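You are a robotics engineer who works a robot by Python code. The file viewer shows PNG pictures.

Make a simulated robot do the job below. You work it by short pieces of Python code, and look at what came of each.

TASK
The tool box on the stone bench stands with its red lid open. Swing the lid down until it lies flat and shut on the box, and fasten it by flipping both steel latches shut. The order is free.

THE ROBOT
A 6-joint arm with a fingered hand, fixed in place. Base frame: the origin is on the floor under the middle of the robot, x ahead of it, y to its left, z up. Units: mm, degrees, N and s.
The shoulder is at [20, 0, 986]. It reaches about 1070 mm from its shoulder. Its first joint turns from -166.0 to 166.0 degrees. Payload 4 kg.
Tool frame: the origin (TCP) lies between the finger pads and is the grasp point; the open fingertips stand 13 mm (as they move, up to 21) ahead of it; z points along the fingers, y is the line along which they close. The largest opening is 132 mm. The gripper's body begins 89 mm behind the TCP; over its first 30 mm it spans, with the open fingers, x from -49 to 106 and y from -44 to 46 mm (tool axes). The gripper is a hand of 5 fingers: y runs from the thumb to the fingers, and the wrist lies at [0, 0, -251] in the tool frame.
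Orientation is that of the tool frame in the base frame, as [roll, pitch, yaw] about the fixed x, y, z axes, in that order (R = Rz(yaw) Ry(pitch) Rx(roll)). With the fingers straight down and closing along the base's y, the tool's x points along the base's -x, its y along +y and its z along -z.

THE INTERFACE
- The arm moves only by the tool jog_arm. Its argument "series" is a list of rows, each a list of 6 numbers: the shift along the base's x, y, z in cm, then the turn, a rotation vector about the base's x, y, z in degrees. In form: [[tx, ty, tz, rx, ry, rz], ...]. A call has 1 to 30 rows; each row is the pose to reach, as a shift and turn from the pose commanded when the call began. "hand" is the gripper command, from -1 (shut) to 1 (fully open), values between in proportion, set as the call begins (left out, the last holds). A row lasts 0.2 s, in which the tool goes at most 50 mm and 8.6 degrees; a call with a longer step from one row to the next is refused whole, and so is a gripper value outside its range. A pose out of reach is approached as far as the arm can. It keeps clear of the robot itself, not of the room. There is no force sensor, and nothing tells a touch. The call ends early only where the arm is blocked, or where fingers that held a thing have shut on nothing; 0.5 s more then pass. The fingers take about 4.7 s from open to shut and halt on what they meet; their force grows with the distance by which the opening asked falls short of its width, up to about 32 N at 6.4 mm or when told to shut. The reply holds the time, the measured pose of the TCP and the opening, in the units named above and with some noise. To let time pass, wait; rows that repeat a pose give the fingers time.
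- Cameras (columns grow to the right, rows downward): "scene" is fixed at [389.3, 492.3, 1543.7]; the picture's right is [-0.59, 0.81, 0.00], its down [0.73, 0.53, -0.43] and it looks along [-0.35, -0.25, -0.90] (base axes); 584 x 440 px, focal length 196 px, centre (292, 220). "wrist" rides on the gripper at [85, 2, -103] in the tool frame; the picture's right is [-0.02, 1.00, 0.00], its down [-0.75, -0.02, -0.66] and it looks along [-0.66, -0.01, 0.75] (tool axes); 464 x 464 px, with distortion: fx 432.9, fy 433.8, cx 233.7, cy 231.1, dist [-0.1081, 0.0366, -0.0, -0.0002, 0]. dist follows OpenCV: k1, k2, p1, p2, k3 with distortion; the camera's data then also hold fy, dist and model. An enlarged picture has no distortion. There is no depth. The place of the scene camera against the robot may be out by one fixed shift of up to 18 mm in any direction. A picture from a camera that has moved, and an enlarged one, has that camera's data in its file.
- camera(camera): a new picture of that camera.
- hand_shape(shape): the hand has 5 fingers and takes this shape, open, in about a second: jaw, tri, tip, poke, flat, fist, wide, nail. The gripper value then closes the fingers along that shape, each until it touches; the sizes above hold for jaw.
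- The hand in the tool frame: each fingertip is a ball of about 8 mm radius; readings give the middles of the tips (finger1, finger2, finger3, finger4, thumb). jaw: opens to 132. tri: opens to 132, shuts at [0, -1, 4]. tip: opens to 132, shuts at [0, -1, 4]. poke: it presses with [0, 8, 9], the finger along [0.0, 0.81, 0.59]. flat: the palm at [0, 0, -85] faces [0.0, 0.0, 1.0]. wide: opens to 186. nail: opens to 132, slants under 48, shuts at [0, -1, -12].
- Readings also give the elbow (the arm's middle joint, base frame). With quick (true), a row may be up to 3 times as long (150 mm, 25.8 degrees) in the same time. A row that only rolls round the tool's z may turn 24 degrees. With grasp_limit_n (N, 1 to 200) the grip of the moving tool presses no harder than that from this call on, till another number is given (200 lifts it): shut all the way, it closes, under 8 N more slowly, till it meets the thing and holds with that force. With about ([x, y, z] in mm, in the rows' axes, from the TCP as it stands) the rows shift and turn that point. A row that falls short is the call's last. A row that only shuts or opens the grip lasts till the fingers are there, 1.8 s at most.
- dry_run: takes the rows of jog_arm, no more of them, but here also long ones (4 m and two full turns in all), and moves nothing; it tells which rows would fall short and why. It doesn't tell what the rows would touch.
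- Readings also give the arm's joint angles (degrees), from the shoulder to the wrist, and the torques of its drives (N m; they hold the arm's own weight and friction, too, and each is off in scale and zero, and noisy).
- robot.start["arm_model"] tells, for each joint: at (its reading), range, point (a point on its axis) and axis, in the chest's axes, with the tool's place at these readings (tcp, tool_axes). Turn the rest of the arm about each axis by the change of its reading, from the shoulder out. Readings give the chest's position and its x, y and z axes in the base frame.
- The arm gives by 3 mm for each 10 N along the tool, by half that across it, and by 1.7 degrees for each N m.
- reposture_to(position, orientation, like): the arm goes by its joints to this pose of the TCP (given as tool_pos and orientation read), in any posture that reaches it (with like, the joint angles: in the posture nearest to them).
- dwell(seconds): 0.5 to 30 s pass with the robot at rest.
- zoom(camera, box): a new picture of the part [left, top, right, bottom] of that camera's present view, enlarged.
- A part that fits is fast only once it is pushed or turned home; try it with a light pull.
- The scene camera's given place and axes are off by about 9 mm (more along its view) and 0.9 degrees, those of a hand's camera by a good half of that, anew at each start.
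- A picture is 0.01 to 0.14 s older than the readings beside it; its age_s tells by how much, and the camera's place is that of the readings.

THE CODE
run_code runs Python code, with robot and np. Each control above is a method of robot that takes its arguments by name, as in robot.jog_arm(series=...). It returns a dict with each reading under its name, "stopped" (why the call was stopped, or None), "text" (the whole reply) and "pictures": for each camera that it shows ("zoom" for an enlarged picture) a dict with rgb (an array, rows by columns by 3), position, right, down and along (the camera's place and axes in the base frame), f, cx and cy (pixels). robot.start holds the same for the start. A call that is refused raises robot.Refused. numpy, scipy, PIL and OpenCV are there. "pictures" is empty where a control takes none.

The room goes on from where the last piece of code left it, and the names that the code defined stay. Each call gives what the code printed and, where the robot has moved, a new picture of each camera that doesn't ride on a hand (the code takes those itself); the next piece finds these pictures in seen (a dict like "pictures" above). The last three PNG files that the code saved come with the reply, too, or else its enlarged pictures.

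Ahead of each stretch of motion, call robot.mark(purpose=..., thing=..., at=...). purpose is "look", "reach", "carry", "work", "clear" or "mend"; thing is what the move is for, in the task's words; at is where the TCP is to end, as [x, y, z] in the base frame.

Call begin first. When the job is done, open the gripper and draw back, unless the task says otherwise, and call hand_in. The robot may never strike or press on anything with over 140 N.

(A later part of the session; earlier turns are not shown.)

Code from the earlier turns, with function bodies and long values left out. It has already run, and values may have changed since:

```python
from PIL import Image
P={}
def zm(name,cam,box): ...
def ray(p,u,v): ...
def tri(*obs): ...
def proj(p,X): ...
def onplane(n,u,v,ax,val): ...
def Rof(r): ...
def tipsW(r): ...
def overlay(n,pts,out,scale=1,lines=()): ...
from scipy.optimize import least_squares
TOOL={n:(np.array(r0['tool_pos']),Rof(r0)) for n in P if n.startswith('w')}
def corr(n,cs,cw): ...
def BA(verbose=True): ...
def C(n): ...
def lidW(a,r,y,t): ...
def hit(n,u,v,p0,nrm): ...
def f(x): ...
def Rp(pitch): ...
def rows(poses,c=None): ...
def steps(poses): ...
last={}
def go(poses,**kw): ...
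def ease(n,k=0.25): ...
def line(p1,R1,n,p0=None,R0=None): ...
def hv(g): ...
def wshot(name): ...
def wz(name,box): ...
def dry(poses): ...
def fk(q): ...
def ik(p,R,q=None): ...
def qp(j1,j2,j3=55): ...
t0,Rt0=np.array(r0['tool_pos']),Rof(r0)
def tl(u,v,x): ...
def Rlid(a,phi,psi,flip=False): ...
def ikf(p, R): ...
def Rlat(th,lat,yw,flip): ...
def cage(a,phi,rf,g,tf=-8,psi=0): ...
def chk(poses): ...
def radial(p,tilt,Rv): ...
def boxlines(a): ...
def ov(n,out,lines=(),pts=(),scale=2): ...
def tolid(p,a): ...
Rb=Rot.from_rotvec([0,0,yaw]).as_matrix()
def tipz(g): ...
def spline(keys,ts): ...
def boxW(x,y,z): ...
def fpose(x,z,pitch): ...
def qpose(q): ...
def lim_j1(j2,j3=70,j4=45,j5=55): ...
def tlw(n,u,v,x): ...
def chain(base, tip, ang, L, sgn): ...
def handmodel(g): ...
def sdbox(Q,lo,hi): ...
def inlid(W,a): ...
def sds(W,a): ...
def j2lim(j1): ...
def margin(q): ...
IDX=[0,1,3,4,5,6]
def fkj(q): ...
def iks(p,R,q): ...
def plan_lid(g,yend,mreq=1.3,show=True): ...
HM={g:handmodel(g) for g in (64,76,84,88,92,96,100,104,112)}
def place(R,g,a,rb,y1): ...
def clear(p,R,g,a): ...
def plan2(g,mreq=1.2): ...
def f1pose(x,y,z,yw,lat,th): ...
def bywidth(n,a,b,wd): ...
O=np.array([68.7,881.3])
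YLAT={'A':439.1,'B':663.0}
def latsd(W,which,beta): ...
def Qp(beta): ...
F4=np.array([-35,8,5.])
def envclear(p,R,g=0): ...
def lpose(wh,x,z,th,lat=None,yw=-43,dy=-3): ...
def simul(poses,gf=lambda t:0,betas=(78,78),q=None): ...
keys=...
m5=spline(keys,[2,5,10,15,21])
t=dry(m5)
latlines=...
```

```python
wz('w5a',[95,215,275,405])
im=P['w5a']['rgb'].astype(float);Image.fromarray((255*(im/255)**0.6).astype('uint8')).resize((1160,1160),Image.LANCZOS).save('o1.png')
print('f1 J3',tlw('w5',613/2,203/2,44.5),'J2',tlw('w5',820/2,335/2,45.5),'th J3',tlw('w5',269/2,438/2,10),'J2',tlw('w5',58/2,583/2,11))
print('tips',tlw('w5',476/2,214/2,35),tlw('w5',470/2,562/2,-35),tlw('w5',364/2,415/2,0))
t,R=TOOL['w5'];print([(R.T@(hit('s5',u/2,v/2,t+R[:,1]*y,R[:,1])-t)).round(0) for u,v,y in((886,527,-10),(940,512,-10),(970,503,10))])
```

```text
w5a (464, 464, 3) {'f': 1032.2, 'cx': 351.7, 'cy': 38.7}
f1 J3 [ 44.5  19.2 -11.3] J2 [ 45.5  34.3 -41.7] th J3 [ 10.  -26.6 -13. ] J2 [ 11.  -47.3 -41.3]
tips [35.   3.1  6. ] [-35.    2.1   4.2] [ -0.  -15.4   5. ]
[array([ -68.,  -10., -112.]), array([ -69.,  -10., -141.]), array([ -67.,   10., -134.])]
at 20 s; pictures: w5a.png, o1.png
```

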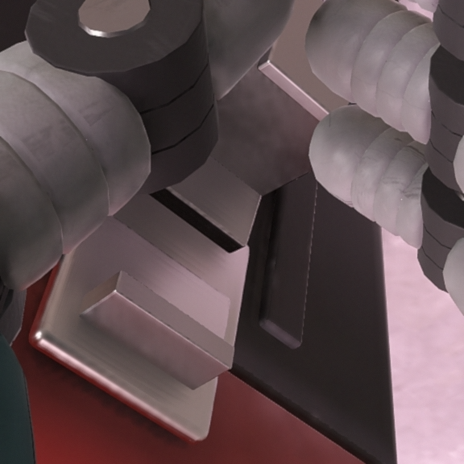

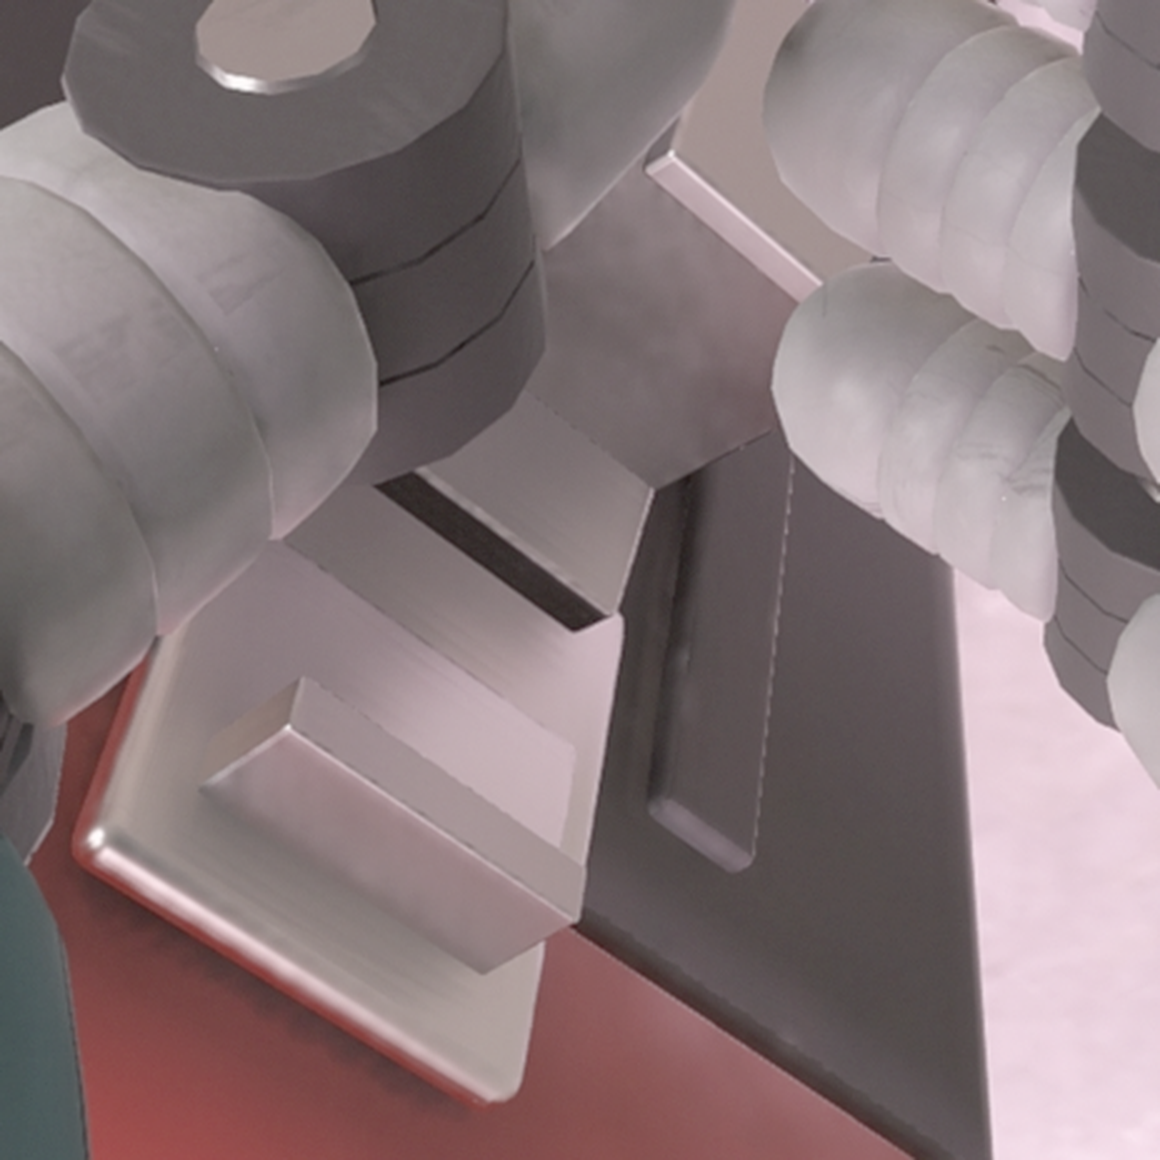

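```python
def tric(*obs):
    A=np.zeros((3,3));b=np.zeros(3);Rr=[]
    for n,u,v in obs:
        o,d=ray(C(n),u,v);M=np.eye(3)-np.outer(d,d);A+=M;b+=M@o;Rr.append((o,M))
    Xx=np.linalg.solve(A,b);return Xx.round(1),[round(float(np.linalg.norm(M@(Xx-o))),1) for o,M in Rr]
k=lambda u,v:('w5a',u/2.5-.3,v/2.5-.3)
print('lip top L',tric(k(671,151),('wb',158,152),('sb',229,118)))
print('leg top front R',tric(k(612,613),('wb',286,285)))
print('leg top back R',tric(k(575,632),('wb',286,298)))
print('leg bottom R',tric(k(653,488),('wb',283,241)))
print('catch top L',tric(k(289,727),('w4a',236,125)),'R',tric(k(578,920),('w4a',131,195)))
for nm,u,v,y in(('lip',671,151,646.3),('leg top front',612,613,678.6),('leg top back',575,632,678.6),('leg bottom',653,488,678.6),('lever mid',770,431,678.6),('catch L',289,727,649),('catch R',578,920,677),('catch root R',484,974,677)):
    print(nm,hit(*k(u,v),np.array([0,y,0]),np.array([0,1,0])).round(1))
print('rim',hit(*k(700,1012),np.array([75.3,0,0]),np.array([1,0,0])).round(1))
```

```text
lip top L (array([ 24.4, 645.6, 887.5]), [1.7, 0.8, 1.0])
leg top front R (array([ 70.3, 680.7, 878.7]), [0.4, 0.4])
leg top back R (array([ 75.8, 681.3, 877.1]), [0.6, 0.6])
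leg bottom R (array([ 68.1, 681.3, 863.6]), [0.5, 0.5])
catch top L (array([ 60.4, 647.1, 920.8]), [0.5, 0.5]) R (array([ 60.3, 674.6, 920.6]), [0.4, 0.4])
lip [ 28.1 646.3 882.4]
leg top front [ 68.  678.6 882. ]
leg top back [ 72.8 678.6 881.4]
leg bottom [ 65.1 678.6 868.4]
lever mid [ 49.9 678.6 871.4]
catch L [ 64.2 649.  916.8]
catch R [ 63.6 677.  917.1]
catch root R [ 74.1 677.  917.1]
rim [ 75.3 700.5 907. ]
at 20 s; pictures: none, as the robot has not moved
```

```python
def shutmodel():
    def ch(*J): return np.vstack([np.linspace(J[0],J[1],5)[:-1],np.linspace(J[1],J[2],7)[:-1],np.linspace(J[2],J[3],12)])
    f=ch((33,-90),(34.3,-41.7),(19.2,-11.3),(3.5,5));t=ch((-33,-86),(-47.3,-41.3),(-26.6,-13),(-15,4));S=[];G=[]
    for i,x in enumerate((35,12,-12,-35)):
        for k,p in enumerate(f):S.append([x,*p,10 if k<5 else 9 if k<11 else 8]);G.append(i if k>=10 else 5)
    for k,p in enumerate(t):S.append([0,*p,12 if k<5 else 11 if k<11 else 9.5]);G.append(4 if k>=10 else 6)
    for x in(-32,-10,10,32):
        for y in(-27,0,27):
            for z in(-104,-125):S.append([x,y,z,20]);G.append(7)
    for s_ in([90,0,-110,22],[65,0,-110,14],[-68,8,-104,6],[-68,-8,-104,6],[-68,8,-136,6],[-68,-8,-136,6]):S.append(s_);G.append(8)
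    return np.array(S,float),np.array(G)
HM[0]=shutmodel();_hm=handmodel
def handmodel(g): return HM[0] if g==0 else _hm(g)
F4=np.array([-35,3.5,5.]);O=np.array([70.0,881.3])
def latsd2(W,which,beta):
    e=(W-boxW(O[0],YLAT[which],O[1]))@Rb;b=np.radians(beta)
    Q=np.stack([e@[-np.cos(b),0,-np.sin(b)],e[:,1],e@[-np.sin(b),0,np.cos(b)]],1)
    return sdbox(Q,[12.2,-15.6,-2],[15.2,15.6,42]),sdbox(Q,[3.3,-16.8,41],[28,16.8,44.5])
def latsd(W,w_,b): return np.minimum(*latsd2(W,w_,b))
def ball(beta,xi,ze):
    b=np.radians(beta);return O+xi*np.array([-np.cos(b),-np.sin(b)])+ze*np.array([-np.sin(b),np.cos(b)])
S_,G_=HM[0]
def arc(wh,th,lat,yw,dy,betas=(78,65,52,39,26,13,0),tabgap=1.5):
    out=[];q=np.array([-90,35,0,90,0,60,-20.])
    for be in betas:
        def ev(x):
            p,R=lpose(wh,*ball(be,*x),th,lat,yw,dy);a,b=latsd2(p+S_[:,:3]@R.T,wh,be);return p,R,a-S_[:,3],b-S_[:,3]
        def f(x):
            p,R,a,b=ev(x);return [a[G_==3].min(),b[G_==3].min()-tabgap,0.02*(x[1]-28)]
        s=least_squares(f,[27,27],bounds=([20,18],[40,32]));p,R,a,b=ev(s.x);q,e=iks(p,R,q)
        print(wh,be,s.x.round(1),ball(be,*s.x).round(1),'tab f4 %.1f others %.1f'%(b[G_==3].min(),np.minimum(a,b)[G_!=3].min()),'env',np.round(envclear(p,R),1),q[IDX].round(1),'m%.1f'%margin(q));out.append(ball(be,*s.x))
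    return out
aB=arc('B',0,10,-72,8);aA=arc('A',0,30,-72,7)
```

```text
B 78 [30.2 26.9] [ 37.4 857.4] tab f4 1.5 others -1.7 env [3.2 8. ] [-91.2  49.   70.6  -0.6  70.4 -16.6] m2.4
B 65 [28.8 25. ] [ 35.1 865.8] tab f4 1.5 others -1.1 env [11.4  8. ] [-91.4  48.6  70.1  -0.7  71.3 -16.3] m2.2
B 52 [27.2 23.1] [ 35.1 874.1] tab f4 1.5 others 0.1 env [18.8  8. ] [-91.4  48.1  69.6  -0.8  72.2 -16.2] m2.2
B 39 [25.5 21.7] [ 36.5 882.1] tab f4 1.5 others 1.7 env [25.3  8. ] [-91.2  47.7  69.2  -0.7  73.2 -16.4] m2.4
B 26 [23.9 21. ] [ 39.3 889.7] tab f4 1.5 others 3.1 env [21.2  3. ] [-91.   47.3  68.7  -0.6  74.  -16.7] m2.6
B 13 [23.2 21. ] [ 42.7 896.5] tab f4 1.5 others 3.0 env [15.5  3. ] [-90.8  46.9  68.3  -0.5  74.8 -17.1] m2.8
B 0 [23.2 21.7] [ 46.8 903. ] tab f4 1.5 others 3.1 env [8.9 3. ] [-90.5  46.6  67.8  -0.3  75.6 -17.6] m3.1
A 78 [25.7 28.3] [ 37.  862.1] tab f4 1.5 others -2.0 env [-2.2  8. ] [-91.2  35.3 103.6  -1.9  71.1 -15.5] m2.4
A 65 [25.  27.6] [ 34.4 870.4] tab f4 1.5 others -2.6 env [5.2 8. ] [-91.4  34.6 103.3  -2.3  72.1 -14.9] m2.2
A 52 [24.2 27.2] [ 33.7 879. ] tab f4 1.5 others -0.9 env [10.1  8. ] [-91.5  33.9 102.9  -2.5  73.2 -14.6] m2.1
A 39 [23.4 27. ] [ 34.9 887.6] tab f4 1.5 others 2.0 env [15.4  8. ] [-91.3  33.2 102.6  -2.5  74.2 -14.8] m2.3
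A 26 [23.2 27.1] [ 37.3 895.5] tab f4 1.5 others 5.3 env [20.9  8. ] [-91.1  32.6 102.2  -2.2  75.2 -15.2] m2.5
A 13 [23.2 27.4] [ 41.2 902.8] tab f4 1.5 others 7.1 env [15.2  3. ] [-90.8  32.  101.9  -1.7  76.1 -16. ] m2.8
A 0 [23.2 28. ] [ 46.8 909.3] tab f4 1.5 others 7.2 env [7. 3.] [-90.4  31.5 101.5  -0.8  77.  -17.2] m3.2
at 20 s; pictures: none, as the robot has not moved
```

```python
def simul2(poses,wh,beta0=78):
    q=np.array(last['r']['joint angles']);be=beta0
    for i,(p,R) in enumerate(poses):
        q,e=iks(p,R,q);W=p+S_[:,:3]@R.T;c0=latsd(W,wh,be)-S_[:,3]
        while be>0 and (latsd(W,wh,be)-S_[:,3]).min()<-0.3: be-=1
        c=latsd(W,wh,be)-S_[:,3]
        print(i+1,'ball',(p+R@F4).round(1),q[IDX].round(0),'m%.1f'%margin(q),'env',np.round(envclear(p,R),1),'beta',be,'latch %.1f/%d'%(c.min(),G_[c.argmin()]),'thumb %.1f'%c[(G_==4)|(G_==6)].min())
kb=lambda x,dy,z,yw=-80,lat=10,th=0:lpose('B',x,z,th,lat,yw,dy)
keys=[kb(25,26,897,-66,9,-0.7),kb(32,31,866,-78),kb(33,22,851),kb(33,9,851),kb(32.8,8,865),kb(35.5,8,883),kb(42.7,8,897),kb(48.3,8,903)]
m6=spline(keys,[4,7,9,11,13,15,17,20]);simul2(m6,'B');print(steps(m6),dry(m6))
```

```text
1 ball [ 12.5 660.1 913.5] [-91.  41.  77.  -5.  68. -39.] m2.4 env [38.7  3. ] beta 78 latch 21.1/3 thumb 36.3
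2 ball [ 16.5 670.3 909.1] [-91.  43.  73.  -5.  71. -33.] m2.3 env [35.2  3. ] beta 78 latch 15.5/3 thumb 29.1
3 ball [ 20.9 681.  903.3] [-91.  46.  68.  -4.  74. -25.] m2.2 env [32.6  3. ] beta 78 latch 8.7/3 thumb 24.0
4 ball [ 24.3 687.6 897. ] [-91.  48.  65.  -4.  76. -19.] m2.2 env [33.2  3. ] beta 78 latch 5.4/3 thumb 20.2
5 ball [ 27.1 690.5 888.1] [-92.  50.  63.  -3.  76. -15.] m2.1 env [34.2  8. ] beta 78 latch 4.1/3 thumb 16.3
6 ball [ 29.7 692.5 876.5] [-92.  51.  62.  -2.  76. -12.] m2.0 env [23.1  8. ] beta 78 latch 6.4/3 thumb 13.4
7 ball [ 31.3 692.7 866. ] [-92.  52.  62.  -1.  76. -10.] m2.0 env [14.  8.] beta 78 latch 7.0/2 thumb 10.8
8 ball [ 32.  689.2 856.3] [-92.  52.  63.  -1.  74.  -8.] m2.0 env [6.6 8. ] beta 78 latch 5.8/2 thumb 9.0
9 ball [ 32.3 683.7 851. ] [-92.  52.  65.  -1.  73.  -8.] m2.0 env [3.1 8. ] beta 78 latch 6.8/2 thumb 8.0
10 ball [ 32.4 676.2 851. ] [-92.  51.  68.  -1.  71.  -8.] m2.0 env [3.1 8. ] beta 78 latch 3.1/3 thumb 8.0
11 ball [ 32.4 670.7 851. ] [-92.  50.  69.  -1.  70.  -8.] m2.0 env [3.1 8. ] beta 78 latch 0.6/3 thumb 8.6
12 ball [ 32.3 669.9 856. ] [-92.  50.  69.  -1.  71.  -8.] m2.0 env [6.3 8. ] beta 76 latch -0.0/3 thumb 8.4
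13 ball [ 32.2 669.7 865. ] [-92.  49.  69.  -1.  72.  -8.] m2.0 env [12.8  8. ] beta 67 latch 0.2/3 thumb 6.7
14 ball [ 33.  669.7 874. ] [-92.  49.  68.  -1.  73.  -8.] m2.0 env [19.2  8. ] beta 53 latch -0.2/3 thumb 5.1
15 ball [ 34.9 669.7 883. ] [-91.  48.  68.  -1.  74.  -8.] m2.2 env [25.3  5. ] beta 38 latch -0.1/3 thumb 6.1
16 ball [ 38.3 669.7 891.2] [-91.  48.  67.  -1.  75.  -8.] m2.4 env [19.3  3. ] beta 24 latch -0.2/3 thumb 7.7
17 ball [ 42.1 669.7 897. ] [-91.  48.  67.  -1.  75.  -9.] m2.7 env [14.  3.] beta 13 latch -0.3/3 thumb 9.7
18 ball [ 44.7 669.7 900. ] [-91.  47.  67.  -0.  76.  -9.] m2.9 env [10.5  3. ] beta 5 latch -0.2/3 thumb 12.3
19 ball [ 46.8 669.8 902.2] [-91.  47.  67.  -0.  76.  -9.] m3.1 env [7.7 3. ] beta 0 latch -0.6/3 thumb 13.9
20 ball [ 47.7 669.8 903. ] [-90.  47.  67.  -0.  76. -10.] m3.1 env [6.6 3. ] beta 0 latch -1.5/3 thumb 13.1
(np.float64(15.682104107499322), np.float64(7.746211132350409)) every row is in reach
at 20 s; pictures: scene
```

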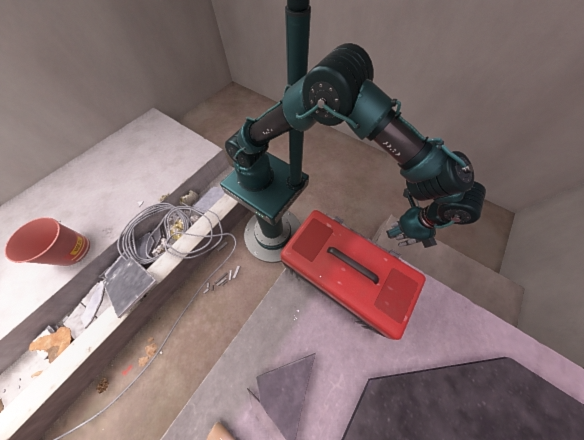

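```python
m6=spline([kb(25,27,899,-66,9,-0.7),kb(32,31,866,-78),kb(33,22,851.5),kb(33,8.5,851)],[4,7,9,12]);t=dry(m6);print(steps(m6),t)
if t.startswith('every'):
    robot.mark(purpose='reach',thing='far steel latch',at=[round(float(v)) for v in m6[-1][0]])
    r=go(m6)
    wshot('w6');zm('s6','scene',[360,215,440,275]);print(tipsW(r))
    ov('w6','o1.png',latlines('B',78),tipsW(r));ov('s6','o2.png',latlines('B',78),tipsW(r))
```

```text
(np.float64(15.779700632885566), np.float64(7.746211132350409)) every row is in reach
time_s: 22.3
tool_pos: [-1.5, 662.5, 857.1]
orientation: [-170.0, -2.1, -169.6]
finger_gap: 0.0
shape: jaw
fingertips: [[35.5, 3.6, 5.1], [12.2, 3.9, 5.3], [-11.8, 3.6, 5.3], [-34.8, 2.6, 4.5], [0.2, -6.4, 1.7]]
joint angles: [-91.5, 50.3, 0.0, 69.1, -1.5, 70.7, -7.7]
joint torques: [-1.59, -33.82, -0.06, -10.11, 0.36, 0.59, 0.15]
elbow: [8.8, 379.6, 1244.3]
joints allow a turn about the tool's z of: [180.0, -160.0]
chest position: [-0.1, -1.4, 985.8]
chest axes: [[1.0, 0.0, 0.0], [0.0, 1.0, 0.0], [0.0, 0.0, 1.0]]
stopped None err [-0.1  1.  -0.5] [-0.21  0.29  0.26]
s6 (440, 584, 3) {'f': 1428.7, 'cx': -496.4, 'cy': 37.5}
[[-37.0770151  658.67452289 852.75699168]
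 [-14.23123121 663.13257622 851.65430453]
 [  9.41384091 667.17188195 850.82691499]
 [ 32.20814466 670.49540151 850.94495832]
 [ -0.52580717 655.97062084 856.5448819 ]]
at 23 s; pictures: scene, s6.png, o1.png, o2.png
```

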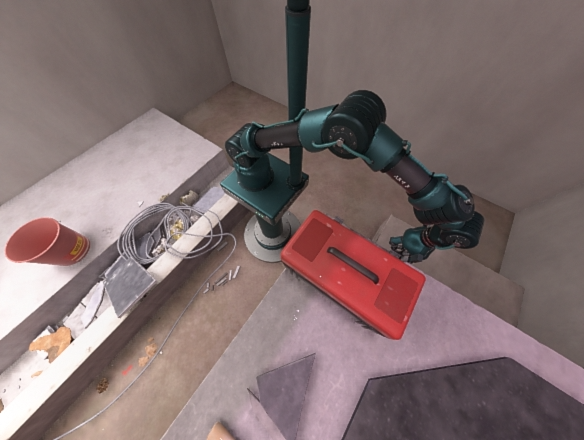

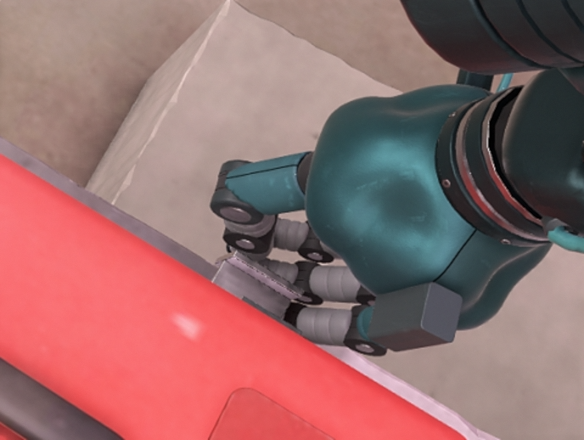

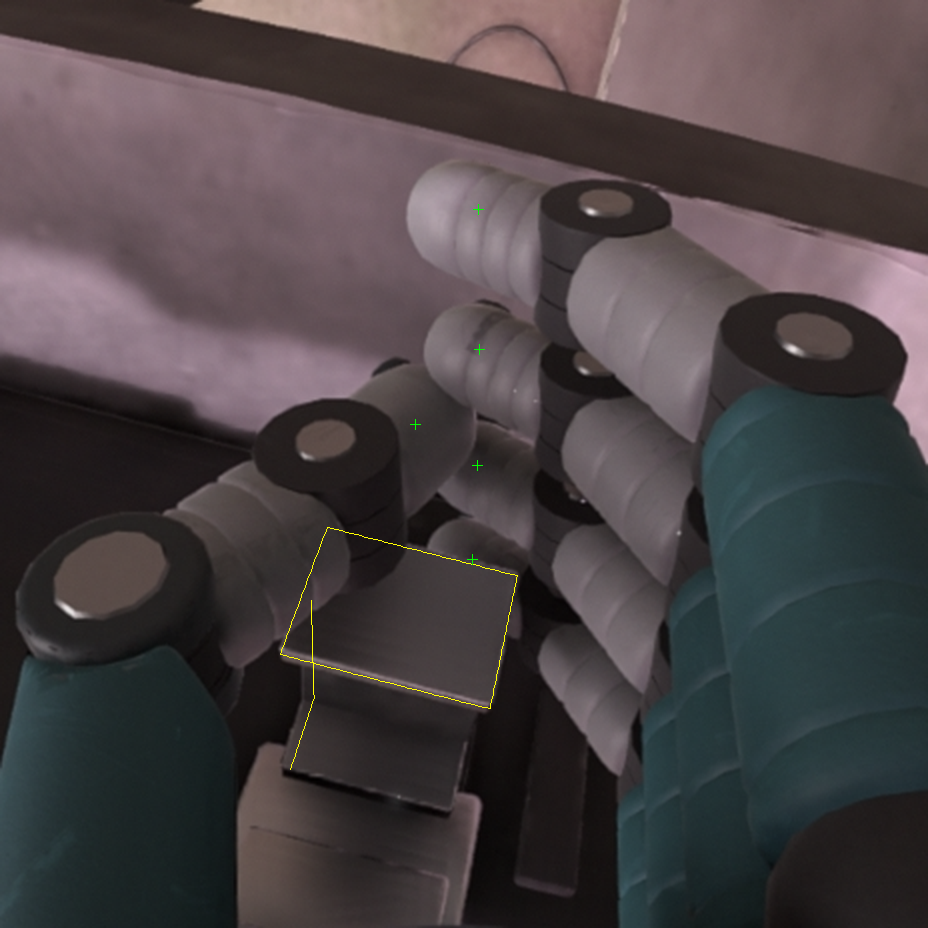

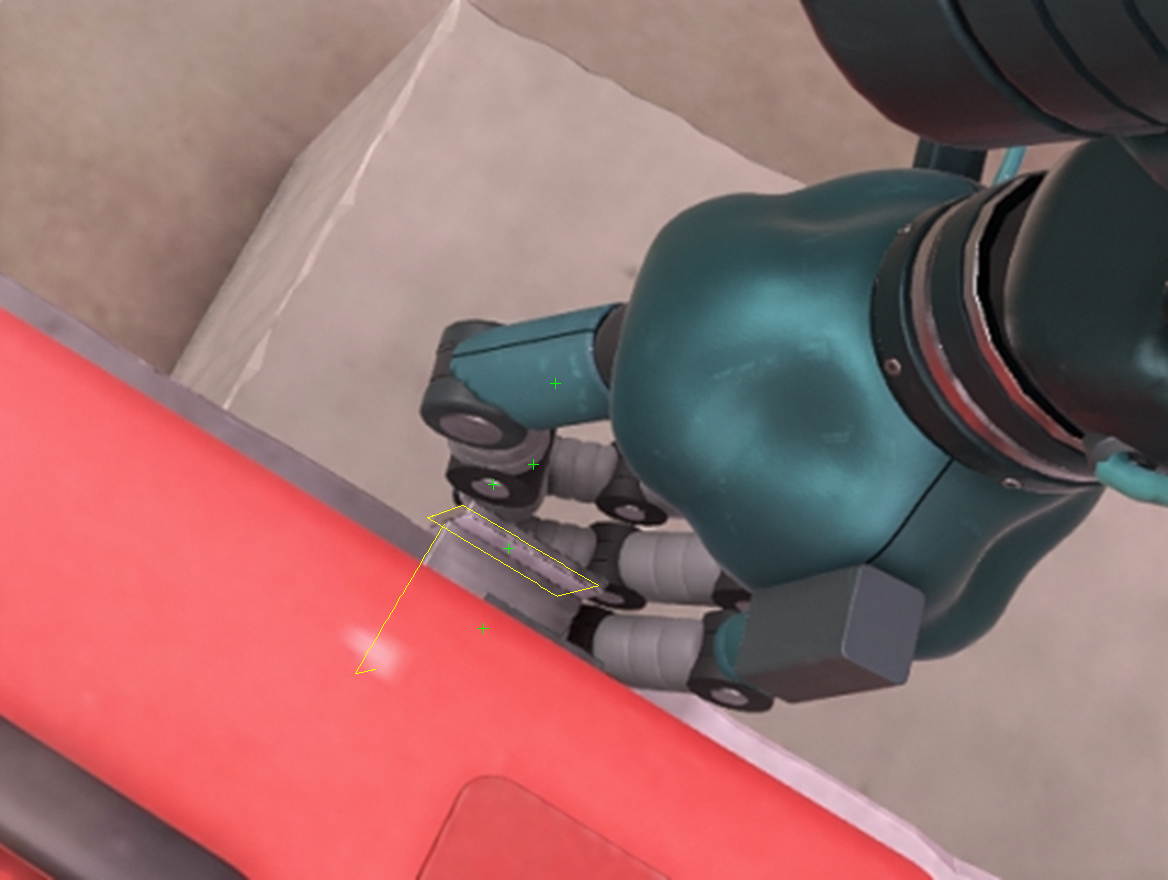

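```python
m7=spline([kb(32.8,8,865),kb(35.5,8,883),kb(42.7,8,897),kb(48.5,8,903)],[3,5,8,11]);t=dry(m7);print(steps(m7),t)
if t.startswith('every'):
    robot.mark(purpose='work',thing='far steel latch',at=[round(float(v)) for v in m7[-1][0]])
    r=go(m7)
    wshot('w7');zm('s7','scene',[300,170,460,300]);print(tipsW(r));wz('w7a',[110,240,300,430])
    ov('w7a','o1.png',latlines('B',0)+boxlines(0),tipsW(r));ov('s7','o2.png',latlines('B',0)+latlines('A',78),tipsW(r))
```

```text
(np.float64(9.173187735006682), np.float64(1.5793776089296129e-15)) every row is in reach
time_s: 27.2
tool_pos: [12.7, 662.6, 909.2]
orientation: [-170.1, -2.1, -169.7]
finger_gap: 0.0
shape: jaw
fingertips: [[35.5, 3.6, 5.1], [12.7, 3.5, 6.0], [-11.8, 3.6, 5.3], [-34.8, 2.6, 4.5], [0.2, -6.4, 1.7]]
joint angles: [-90.3, 47.6, 0.0, 65.9, -1.3, 76.6, -9.0]
joint torques: [-0.63, -33.15, 0.59, -10.47, 0.24, 0.56, 0.22]
elbow: [18.7, 361.7, 1262.7]
joints allow a turn about the tool's z of: [180.0, -160.0]
chest position: [-0.1, -1.4, 985.8]
chest axes: [[1.0, 0.0, 0.0], [0.0, 1.0, 0.0], [0.0, 0.0, 1.0]]
stopped None err [-1.4  1.5 -0.4] [-0.11  0.31  0.16]
s7 (440, 584, 3) {'f': 662.4, 'cx': -5.8, 'cy': 169.2}
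[[-22.88523169 658.84634693 904.86163921]
 [ -0.45378238 662.66543713 903.15734107]
 [ 23.62032055 667.26288913 902.93150224]
 [ 46.42063676 670.54496058 903.04806875]
 [ 13.66220286 656.06983143 908.63337486]]
w7a (464, 464, 3) {'f': 1026.3, 'cx': 302.5, 'cy': -21.2}
at 28 s; pictures: scene, w7a.png, o1.png, o2.png
```

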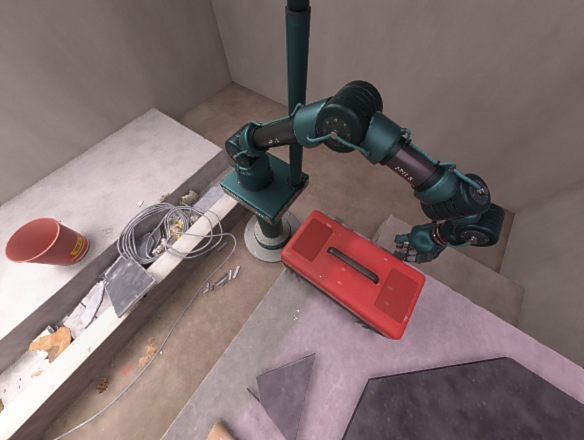

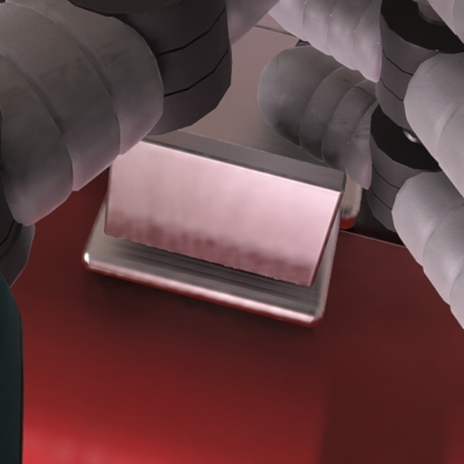

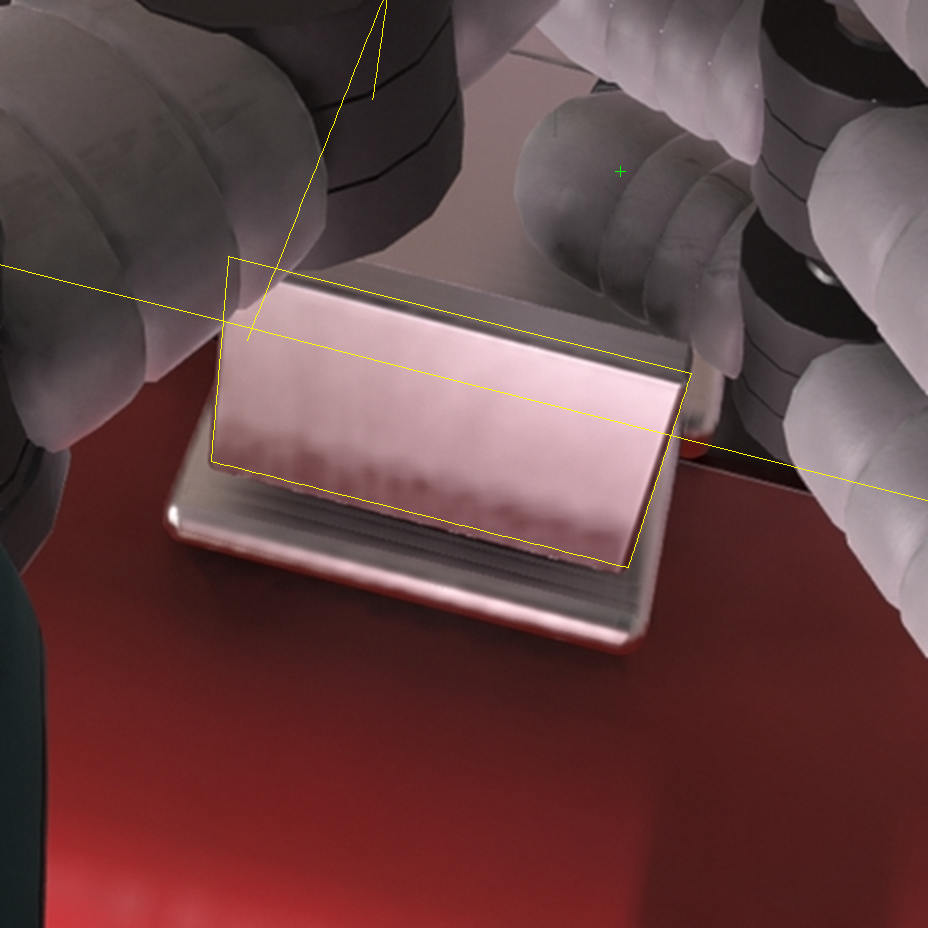

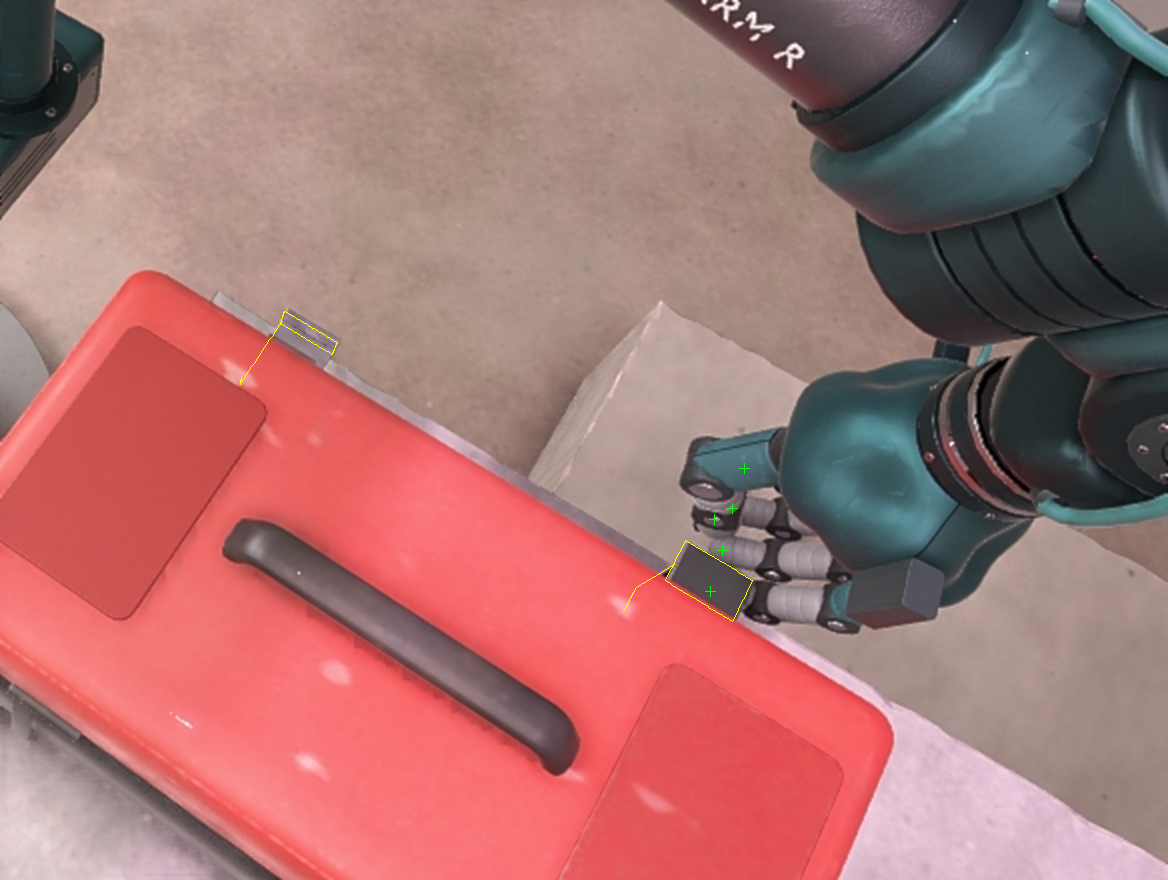

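```python
zm('s7a','scene',[380,236,420,266])
def tritool(*obs):
    A=np.zeros((3,3));b=np.zeros(3)
    for n,(t,R),u,v in obs:
        o,d=ray(C(n),u/2-.25,v/2-.25);o=R.T@(o-t);d=R.T@d;M=np.eye(3)-np.outer(d,d);A+=M;b+=M@o
    return np.linalg.solve(A,b).round(1)
for a_,b_ in (((622,336),(738,665)),((683,358),(785,701)),((748,213),(843,652)),((812,238),(906,682))):
    print(tritool(('sh',(t0,Rt0),*a_),('s6',TOOL['w6'],*b_)))
print('tab corner',tric(('w7a',683/2,385/2),('s7',752/2,582/2)),'hook corner',tric(('w7a',624/2,571/2),('s7',733/2,620/2)))
aA=arc('A',0.5,28,-70,6,tabgap=0)
ka=lambda x,dy,z,yw=-70,lat=28,th=0.5:lpose('A',x,z,th,lat,yw,dy)
keys=[kb(28,8,901),kb(27,-40,894,-78,14),ka(29.5,90,872,-73,24,.3),ka(30,30,856),ka(30,6,854)]
m8=spline(keys,[3,6,9,12,15]);
keys2=[ka(29.5,6,868),ka(33,6,887),ka(40.5,6,902.5),ka(47.8,6,908.5)]
simul2(m8,'A');print(steps(m8),dry(m8+keys2));print('B clearance',[round(float((latsd(p+S_[:,:3]@R.T,'B',0)-S_[:,3]).min()),1) for p,R in m8[:8]])
simul2(keys2,'A')
```

```text
s7a (440, 584, 3) {'f': 2857.3, 'cx': -1284.8, 'cy': -232.6}
[ -65.6   -5.5 -105.2]
[ -67.7    7.  -105.3]
[ -67.5   -5.8 -135.6]
[ -66.6    8.3 -134.5]
tab corner (array([ 42.8, 678.5, 925.6]), [0.3, 0.3]) hook corner (array([ 65.6, 678.4, 926. ]), [0.1, 0.1])
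A 78 [26.4 29. ] [ 36.1 861.5] tab f4 0.0 others -1.6 env [-0.2  8. ] [-91.6  34.  105.4  -0.9  68.5 -17.8] m2.0
A 65 [25.4 28.2] [ 33.6 870.2] tab f4 0.0 others -2.1 env [7.5 8. ] [-91.8  33.3 105.1  -1.2  69.6 -17.3] m1.8
A 52 [24.4 27.7] [ 33.1 879.1] tab f4 -0.0 others -0.6 env [13.  8.] [-91.9  32.6 104.7  -1.3  70.7 -17.2] m1.7
A 39 [23.4 27.5] [ 34.5 887.9] tab f4 -0.0 others 2.0 env [18.4  8. ] [-91.8  31.9 104.3  -1.2  71.8 -17.4] m1.8
A 26 [23.2 27.6] [ 37.  895.9] tab f4 -0.0 others 5.1 env [22.6  3. ] [-91.5  31.2 103.9  -0.9  72.9 -17.8] m2.1
A 13 [23.2 28. ] [ 41.1 903.3] tab f4 -0.0 others 5.4 env [15.  3.] [-91.2  30.6 103.6  -0.4  73.8 -18.6] m2.4
A 0 [23.2 28.6] [ 46.8 909.9] tab f4 0.0 others 5.5 env [6.6 3. ] [-90.7  30.1 103.2   0.4  74.7 -19.8] m2.6
1 ball [ 42.6 669.8 902.7] [-91.  47.  67.  -1.  76.  -9.] m2.8 env [11.3  3. ] beta 78 latch 170.4/6 thumb 170.4
2 ball [ 32.8 669.7 902. ] [-92.  47.  67.  -1.  76.  -8.] m2.0 env [20.8  3. ] beta 78 latch 170.8/6 thumb 170.8
3 ball [ 27.4 669.7 901. ] [-92.  47.  67.  -1.  76.  -7.] m1.6 env [26.3  3. ] beta 78 latch 171.0/6 thumb 171.0
4 ball [ 27.1 661.9 899.5] [-92.  47.  68.  -1.  76.  -7.] m1.6 env [26.  3.] beta 78 latch 164.0/6 thumb 164.0
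5 ball [ 26.9 643.5 897.2] [-92.  45.  72.  -2.  75.  -8.] m1.6 env [26.8  5. ] beta 78 latch 147.9/6 thumb 147.9
6 ball [ 26.6 621.7 894. ] [-92.  44.  76.  -2.  74.  -9.] m1.5 env [27.9  5. ] beta 78 latch 129.1/6 thumb 129.1
7 ball [ 27.2 593.3 888.1] [-92.  42.  81.  -2.  74. -10.] m1.6 env [30.7  8. ] beta 78 latch 103.5/6 thumb 103.5
8 ball [ 28.6 558.3 879.7] [-92.  41.  86.  -2.  74. -12.] m1.7 env [21.  8.] beta 78 latch 70.2/4 thumb 70.2
9 ball [ 29.6 527.8 872. ] [-92.  40.  91.  -2.  74. -14.] m1.6 env [13.5  8. ] beta 78 latch 41.4/4 thumb 41.4
10 ball [ 30.  503.9 865.4] [-92.  39.  95.  -2.  73. -15.] m1.6 env [8.3 8. ] beta 78 latch 20.5/4 thumb 20.5
11 ball [ 30.3 483.  859.3] [-92.  38.  98.  -2.  72. -16.] m1.6 env [5.3 8. ] beta 78 latch 9.0/4 thumb 9.0
12 ball [ 30.4 467.8 856. ] [-92.  37. 101.  -2.  70. -17.] m1.5 env [5.2 8. ] beta 78 latch 6.3/2 thumb 7.9
13 ball [ 30.5 456.4 855. ] [-92.  36. 103.  -2.  69. -17.] m1.5 env [5.2 8. ] beta 78 latch 1.5/3 thumb 7.7
14 ball [ 30.6 447.4 854.3] [-92.  35. 105.  -2.  68. -17.] m1.4 env [5.2 8. ] beta 76 latch -0.1/3 thumb 7.3
15 ball [ 30.6 443.8 854. ] [-92.  35. 106.  -2.  68. -17.] m1.4 env [5.2 8. ] beta 74 latch 0.2/3 thumb 7.0
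(np.float64(36.33286455679002), np.float64(4.391735417580263)) every row is in reach
B clearance [2.3, 7.2, 11.7, 9.9, 10.0, 11.1, 13.5, 31.3]
1 ball [ 30.1 443.8 868. ] [-92.  34. 105.  -2.  69. -17.] m1.4 env [8.9 8. ] beta 60 latch -0.3/3 thumb 5.7
2 ball [ 33.6 443.8 887. ] [-92.  32. 104.  -1.  72. -17.] m1.7 env [18.6  8. ] beta 39 latch -0.2/3 thumb 5.0
3 ball [ 41.1 443.8 902.5] [-91.  31. 104.  -0.  74. -19.] m2.4 env [16.  3.] beta 15 latch -0.2/3 thumb 8.0
4 ball [ 48.4 443.9 908.5] [-91.  30. 103.   1.  74. -20.] m2.7 env [6.5 3. ] beta 0 latch -1.0/3 thumb 10.7
at 30 s; pictures: scene, s7a.png
```

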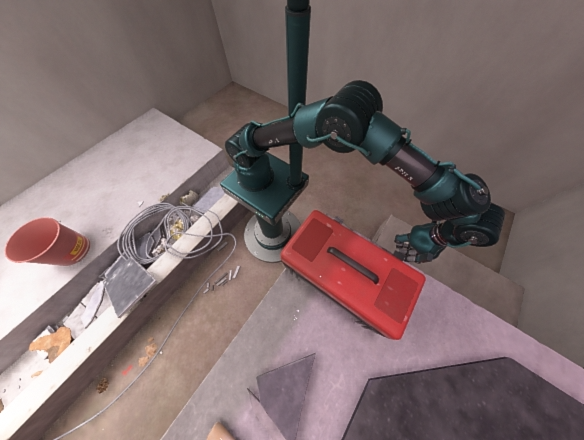

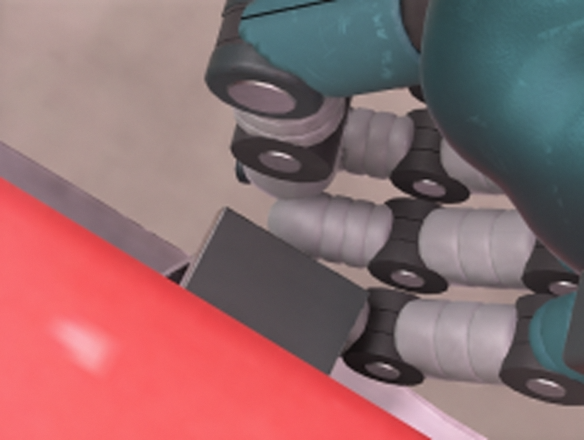

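```python
ka=lambda x,dy,z,yw=-75,lat=29,th=0:lpose('A',x,z,th,lat,yw,dy)
keys=[kb(28,8,901),kb(27,-40,894,-79,14),ka(30,90,870,-77,24),ka(31.3,30,854),ka(31.3,7,852)]
m8=spline(keys,[3,6,9,12,15]);simul2(m8,'A');t=dry(m8);print(steps(m8),t)
if t.startswith('every'):
    robot.mark(purpose='reach',thing='near steel latch',at=[round(float(v)) for v in m8[-1][0]])
    r=go(m8)
    wshot('w8');zm('s8','scene',[300,170,460,300]);print(tipsW(r))
    ov('w8','o1.png',latlines('A',78),tipsW(r));ov('s8','o2.png',latlines('A',78)+latlines('B',0),tipsW(r))
```

```text
1 ball [ 42.7 669.8 902.7] [-91.  47.  67.  -1.  76.  -9.] m2.8 env [11.2  3. ] beta 78 latch 170.4/6 thumb 170.4
2 ball [ 32.9 669.7 902. ] [-92.  47.  67.  -1.  76.  -8.] m2.0 env [20.7  3. ] beta 78 latch 170.8/6 thumb 170.8
3 ball [ 27.4 669.7 901. ] [-92.  47.  67.  -1.  76.  -7.] m1.6 env [26.3  3. ] beta 78 latch 171.0/6 thumb 171.0
4 ball [ 27.  661.9 899.5] [-92.  47.  68.  -1.  76.  -7.] m1.6 env [26.1  3. ] beta 78 latch 164.1/6 thumb 164.1
5 ball [ 26.8 643.5 897.2] [-92.  45.  72.  -2.  75.  -7.] m1.6 env [26.7  5. ] beta 78 latch 148.2/6 thumb 148.2
6 ball [ 26.6 621.7 894. ] [-92.  44.  76.  -2.  74.  -8.] m1.5 env [27.6  5. ] beta 78 latch 129.6/6 thumb 129.6
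7 ball [ 27.3 593.3 887.6] [-92.  42.  80.  -2.  74.  -8.] m1.6 env [30.  5.] beta 78 latch 104.2/6 thumb 104.2
8 ball [ 28.9 558.3 878.2] [-92.  41.  86.  -2.  74.  -8.] m1.7 env [19.6  8. ] beta 78 latch 71.3/4 thumb 71.3
9 ball [ 30.1 527.8 870. ] [-92.  40.  90.  -3.  74.  -9.] m1.8 env [11.2  8. ] beta 78 latch 42.9/4 thumb 42.9
10 ball [ 30.9 503.8 863.3] [-92.  39.  94.  -3.  73. -10.] m1.9 env [6.4 8. ] beta 78 latch 22.3/4 thumb 22.3
11 ball [ 31.5 482.8 857.3] [-92.  39.  97.  -3.  72. -11.] m1.9 env [3.4 8. ] beta 78 latch 10.5/4 thumb 10.5
12 ball [ 31.7 467.8 854. ] [-92.  38. 100.  -3.  71. -11.] m1.9 env [3.2 8. ] beta 78 latch 7.4/2 thumb 9.2
13 ball [ 31.8 456.9 853. ] [-92.  37. 102.  -2.  70. -11.] m1.9 env [3.2 8. ] beta 78 latch 4.0/3 thumb 9.0
14 ball [ 31.8 448.3 852.3] [-92.  36. 104.  -2.  69. -11.] m1.8 env [3.2 8. ] beta 78 latch 1.5/3 thumb 8.8
15 ball [ 31.9 444.8 852. ] [-92.  36. 104.  -2.  69. -11.] m1.8 env [3.2 8. ] beta 78 latch 0.5/3 thumb 8.8
(np.float64(35.993994493097254), np.float64(3.9632216138089347)) every row is in reach
time_s: 35.4
tool_pos: [-1.9, 435.6, 861.6]
orientation: [-151.6, -7.5, -166.5]
finger_gap: 0.0
shape: jaw
fingertips: [[35.5, 3.6, 5.1], [12.7, 3.5, 6.0], [-11.8, 3.6, 5.3], [-34.8, 2.6, 4.5], [0.2, -6.4, 1.7]]
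joint angles: [-91.8, 35.9, 0.0, 104.3, -2.6, 68.9, -11.3]
joint torques: [-1.93, -25.73, 0.25, -8.0, 0.17, 0.95, 0.22]
elbow: [11.2, 297.5, 1329.3]
joints allow a turn about the tool's z of: [180.0, -160.0]
chest position: [-0.1, -1.4, 985.8]
chest axes: [[1.0, 0.0, 0.0], [0.0, 1.0, 0.0], [0.0, 0.0, 1.0]]
stopped None err [-0.9 -0.6 -0.9] [-0.29  0.08  0.08]
s8 (440, 584, 3) {'f': 662.4, 'cx': -5.8, 'cy': 169.2}
[[-37.08351753 427.91529329 860.08825359]
 [-15.07713071 432.66786968 856.37450117]
 [  8.51597988 438.76493621 853.73994009]
 [ 30.95536257 443.63882273 851.90709129]
 [ -0.39326919 429.34047616 863.16144918]]
at 36 s; pictures: scene, s8.png, o1.png, o2.png
```

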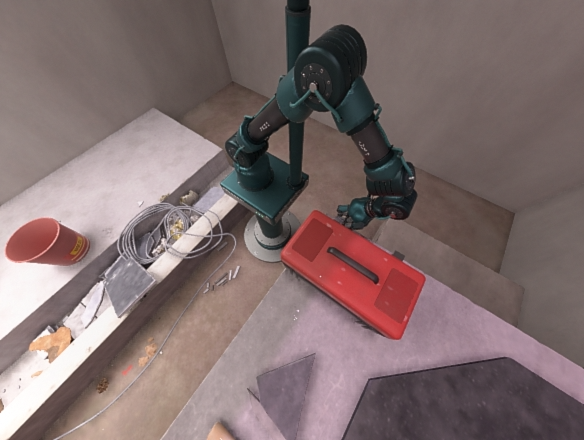

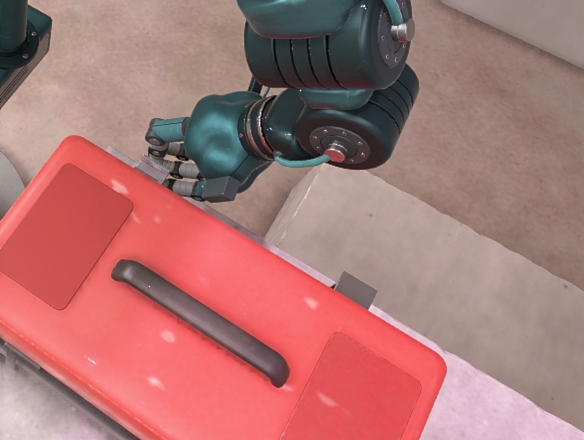

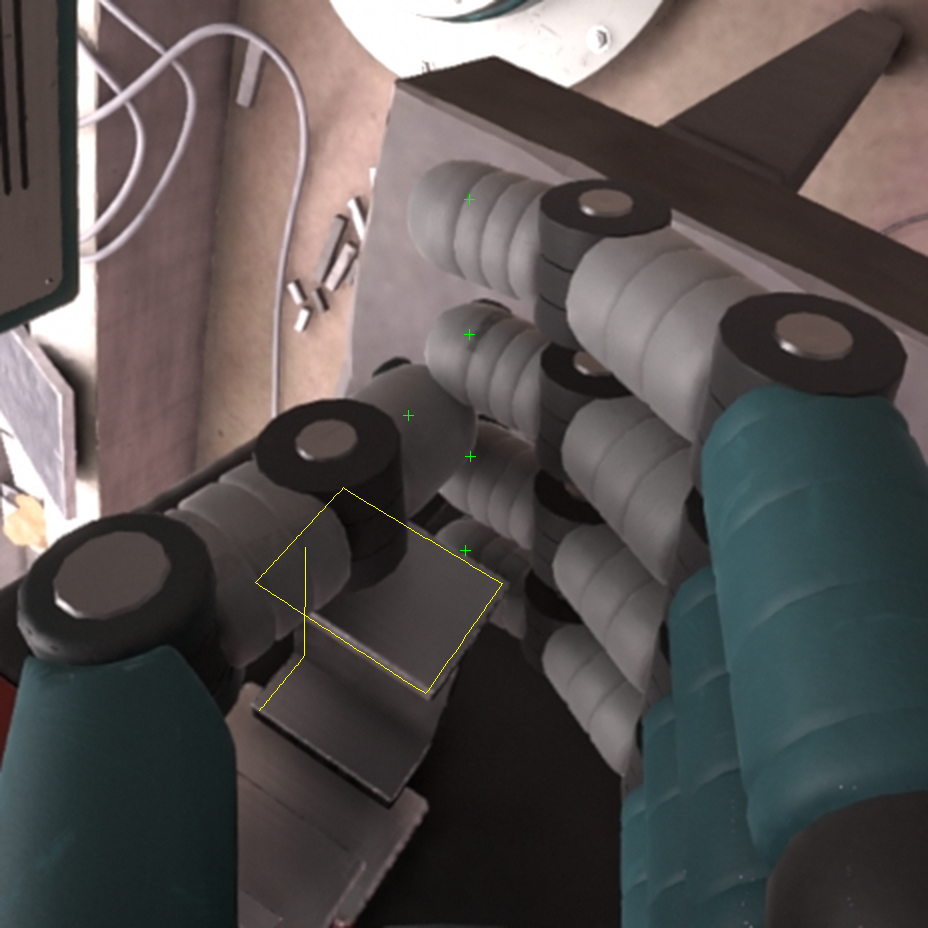

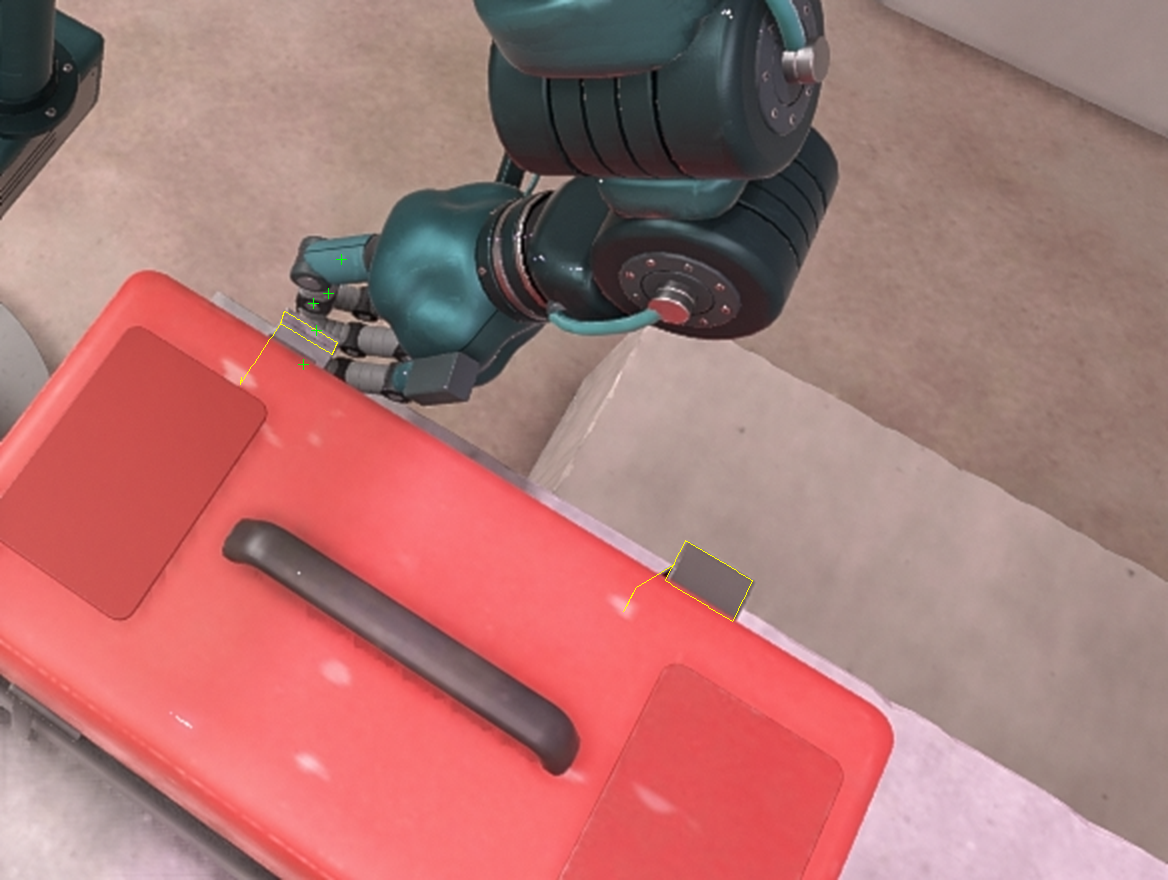

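```python
m9=spline([ka(31,7,868),ka(34,7,887),ka(41.5,7,902),ka(48.3,7,908)],[3,5,8,11]);simul2(m9,'A');t=dry(m9);print(steps(m9),t)
if t.startswith('every'):
    robot.mark(purpose='work',thing='near steel latch',at=[round(float(v)) for v in m9[-1][0]])
    r=go(m9)
    wshot('w9');zm('s9','scene',[300,170,460,300]);print(tipsW(r));wz('w9a',[90,240,280,430])
    ov('w9a','o1.png',latlines('A',0),tipsW(r));ov('s9','o2.png',latlines('B',0)+latlines('A',0),tipsW(r));zm('s9a','scene',[318,200,358,230])
```

```text
1 ball [ 31.8 444.8 854.6] [-92.  36. 104.  -2.  69. -11.] m1.8 env [3.2 8. ] beta 76 latch 0.1/3 thumb 8.7
2 ball [ 31.6 444.8 860.8] [-92.  35. 104.  -3.  70. -11.] m1.8 env [3.7 8. ] beta 71 latch -0.1/3 thumb 8.1
3 ball [ 31.6 444.8 868. ] [-92.  34. 104.  -3.  71. -11.] m1.8 env [7.4 8. ] beta 65 latch -0.1/3 thumb 7.9
4 ball [ 32.6 444.8 877.6] [-92.  34. 103.  -3.  72. -11.] m1.9 env [11.1  8. ] beta 55 latch 0.2/3 thumb 6.9
5 ball [ 34.6 444.8 887. ] [-92.  33. 103.  -2.  73. -12.] m2.1 env [16.6  8. ] beta 40 latch 0.2/3 thumb 5.9
6 ball [ 36.8 444.8 893.2] [-91.  32. 103.  -2.  74. -12.] m2.3 env [20.8  8. ] beta 30 latch 0.1/3 thumb 6.8
7 ball [ 39.5 444.8 898.3] [-91.  32. 103.  -2.  74. -12.] m2.5 env [19.3  3. ] beta 21 latch -0.3/3 thumb 8.2
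8 ball [ 42.1 444.8 902. ] [-91.  32. 102.  -2.  75. -13.] m2.7 env [15.2  3. ] beta 13 latch -0.1/3 thumb 10.1
9 ball [ 44.9 444.8 904.8] [-91.  31. 102.  -1.  75. -14.] m3.0 env [11.3  3. ] beta 6 latch -0.1/3 thumb 11.9
10 ball [ 47.6 444.9 907.1] [-90.  31. 102.  -1.  76. -14.] m3.2 env [7.8 3. ] beta 0 latch -0.3/3 thumb 13.5
11 ball [ 48.9 444.9 908. ] [-90.  31. 102.  -1.  76. -14.] m3.3 env [6.3 3. ] beta 0 latch -1.5/3 thumb 12.4
(np.float64(9.633787334996443), np.float64(1.6155520046777791e-15)) every row is in reach
time_s: 40.4
tool_pos: [14.3, 437.8, 918.6]
orientation: [-151.6, -7.5, -166.6]
finger_gap: 0.0
shape: jaw
fingertips: [[35.5, 3.6, 5.1], [12.0, 4.3, 5.0], [-11.9, 4.0, 6.1], [-34.8, 2.6, 4.5], [0.2, -6.4, 1.7]]
joint angles: [-90.3, 31.4, 0.0, 101.8, -1.1, 76.0, -14.0]
joint torques: [-1.68, -24.98, 0.16, -8.5, 0.4, 1.03, 0.12]
elbow: [17.9, 271.3, 1354.2]
joints allow a turn about the tool's z of: [180.0, -150.0]
chest position: [-0.1, -1.4, 985.8]
chest axes: [[1.0, 0.0, 0.0], [0.0, 1.0, 0.0], [0.0, 0.0, 1.0]]
stopped None err [-1.7  1.5  0.1] [-0.29  0.08 -0.02]
s9 (440, 584, 3) {'f': 662.4, 'cx': -5.8, 'cy': 169.2}
[[-20.89687628 430.17671178 917.08825359]
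 [  1.58295743 436.21404359 913.77801175]
 [ 24.71106086 440.91482656 909.84056695]
 [ 47.16934292 445.78146709 908.90709129]
 [ 15.79580359 431.53785595 920.16144918]]
w9a (464, 464, 3) {'f': 1023.6, 'cx': 351.4, 'cy': -21.1}
s9a (440, 584, 3) {'f': 2857.3, 'cx': -379.6, 'cy': 293.0}
at 42 s; pictures: scene, o1.png, o2.png, s9a.png
```

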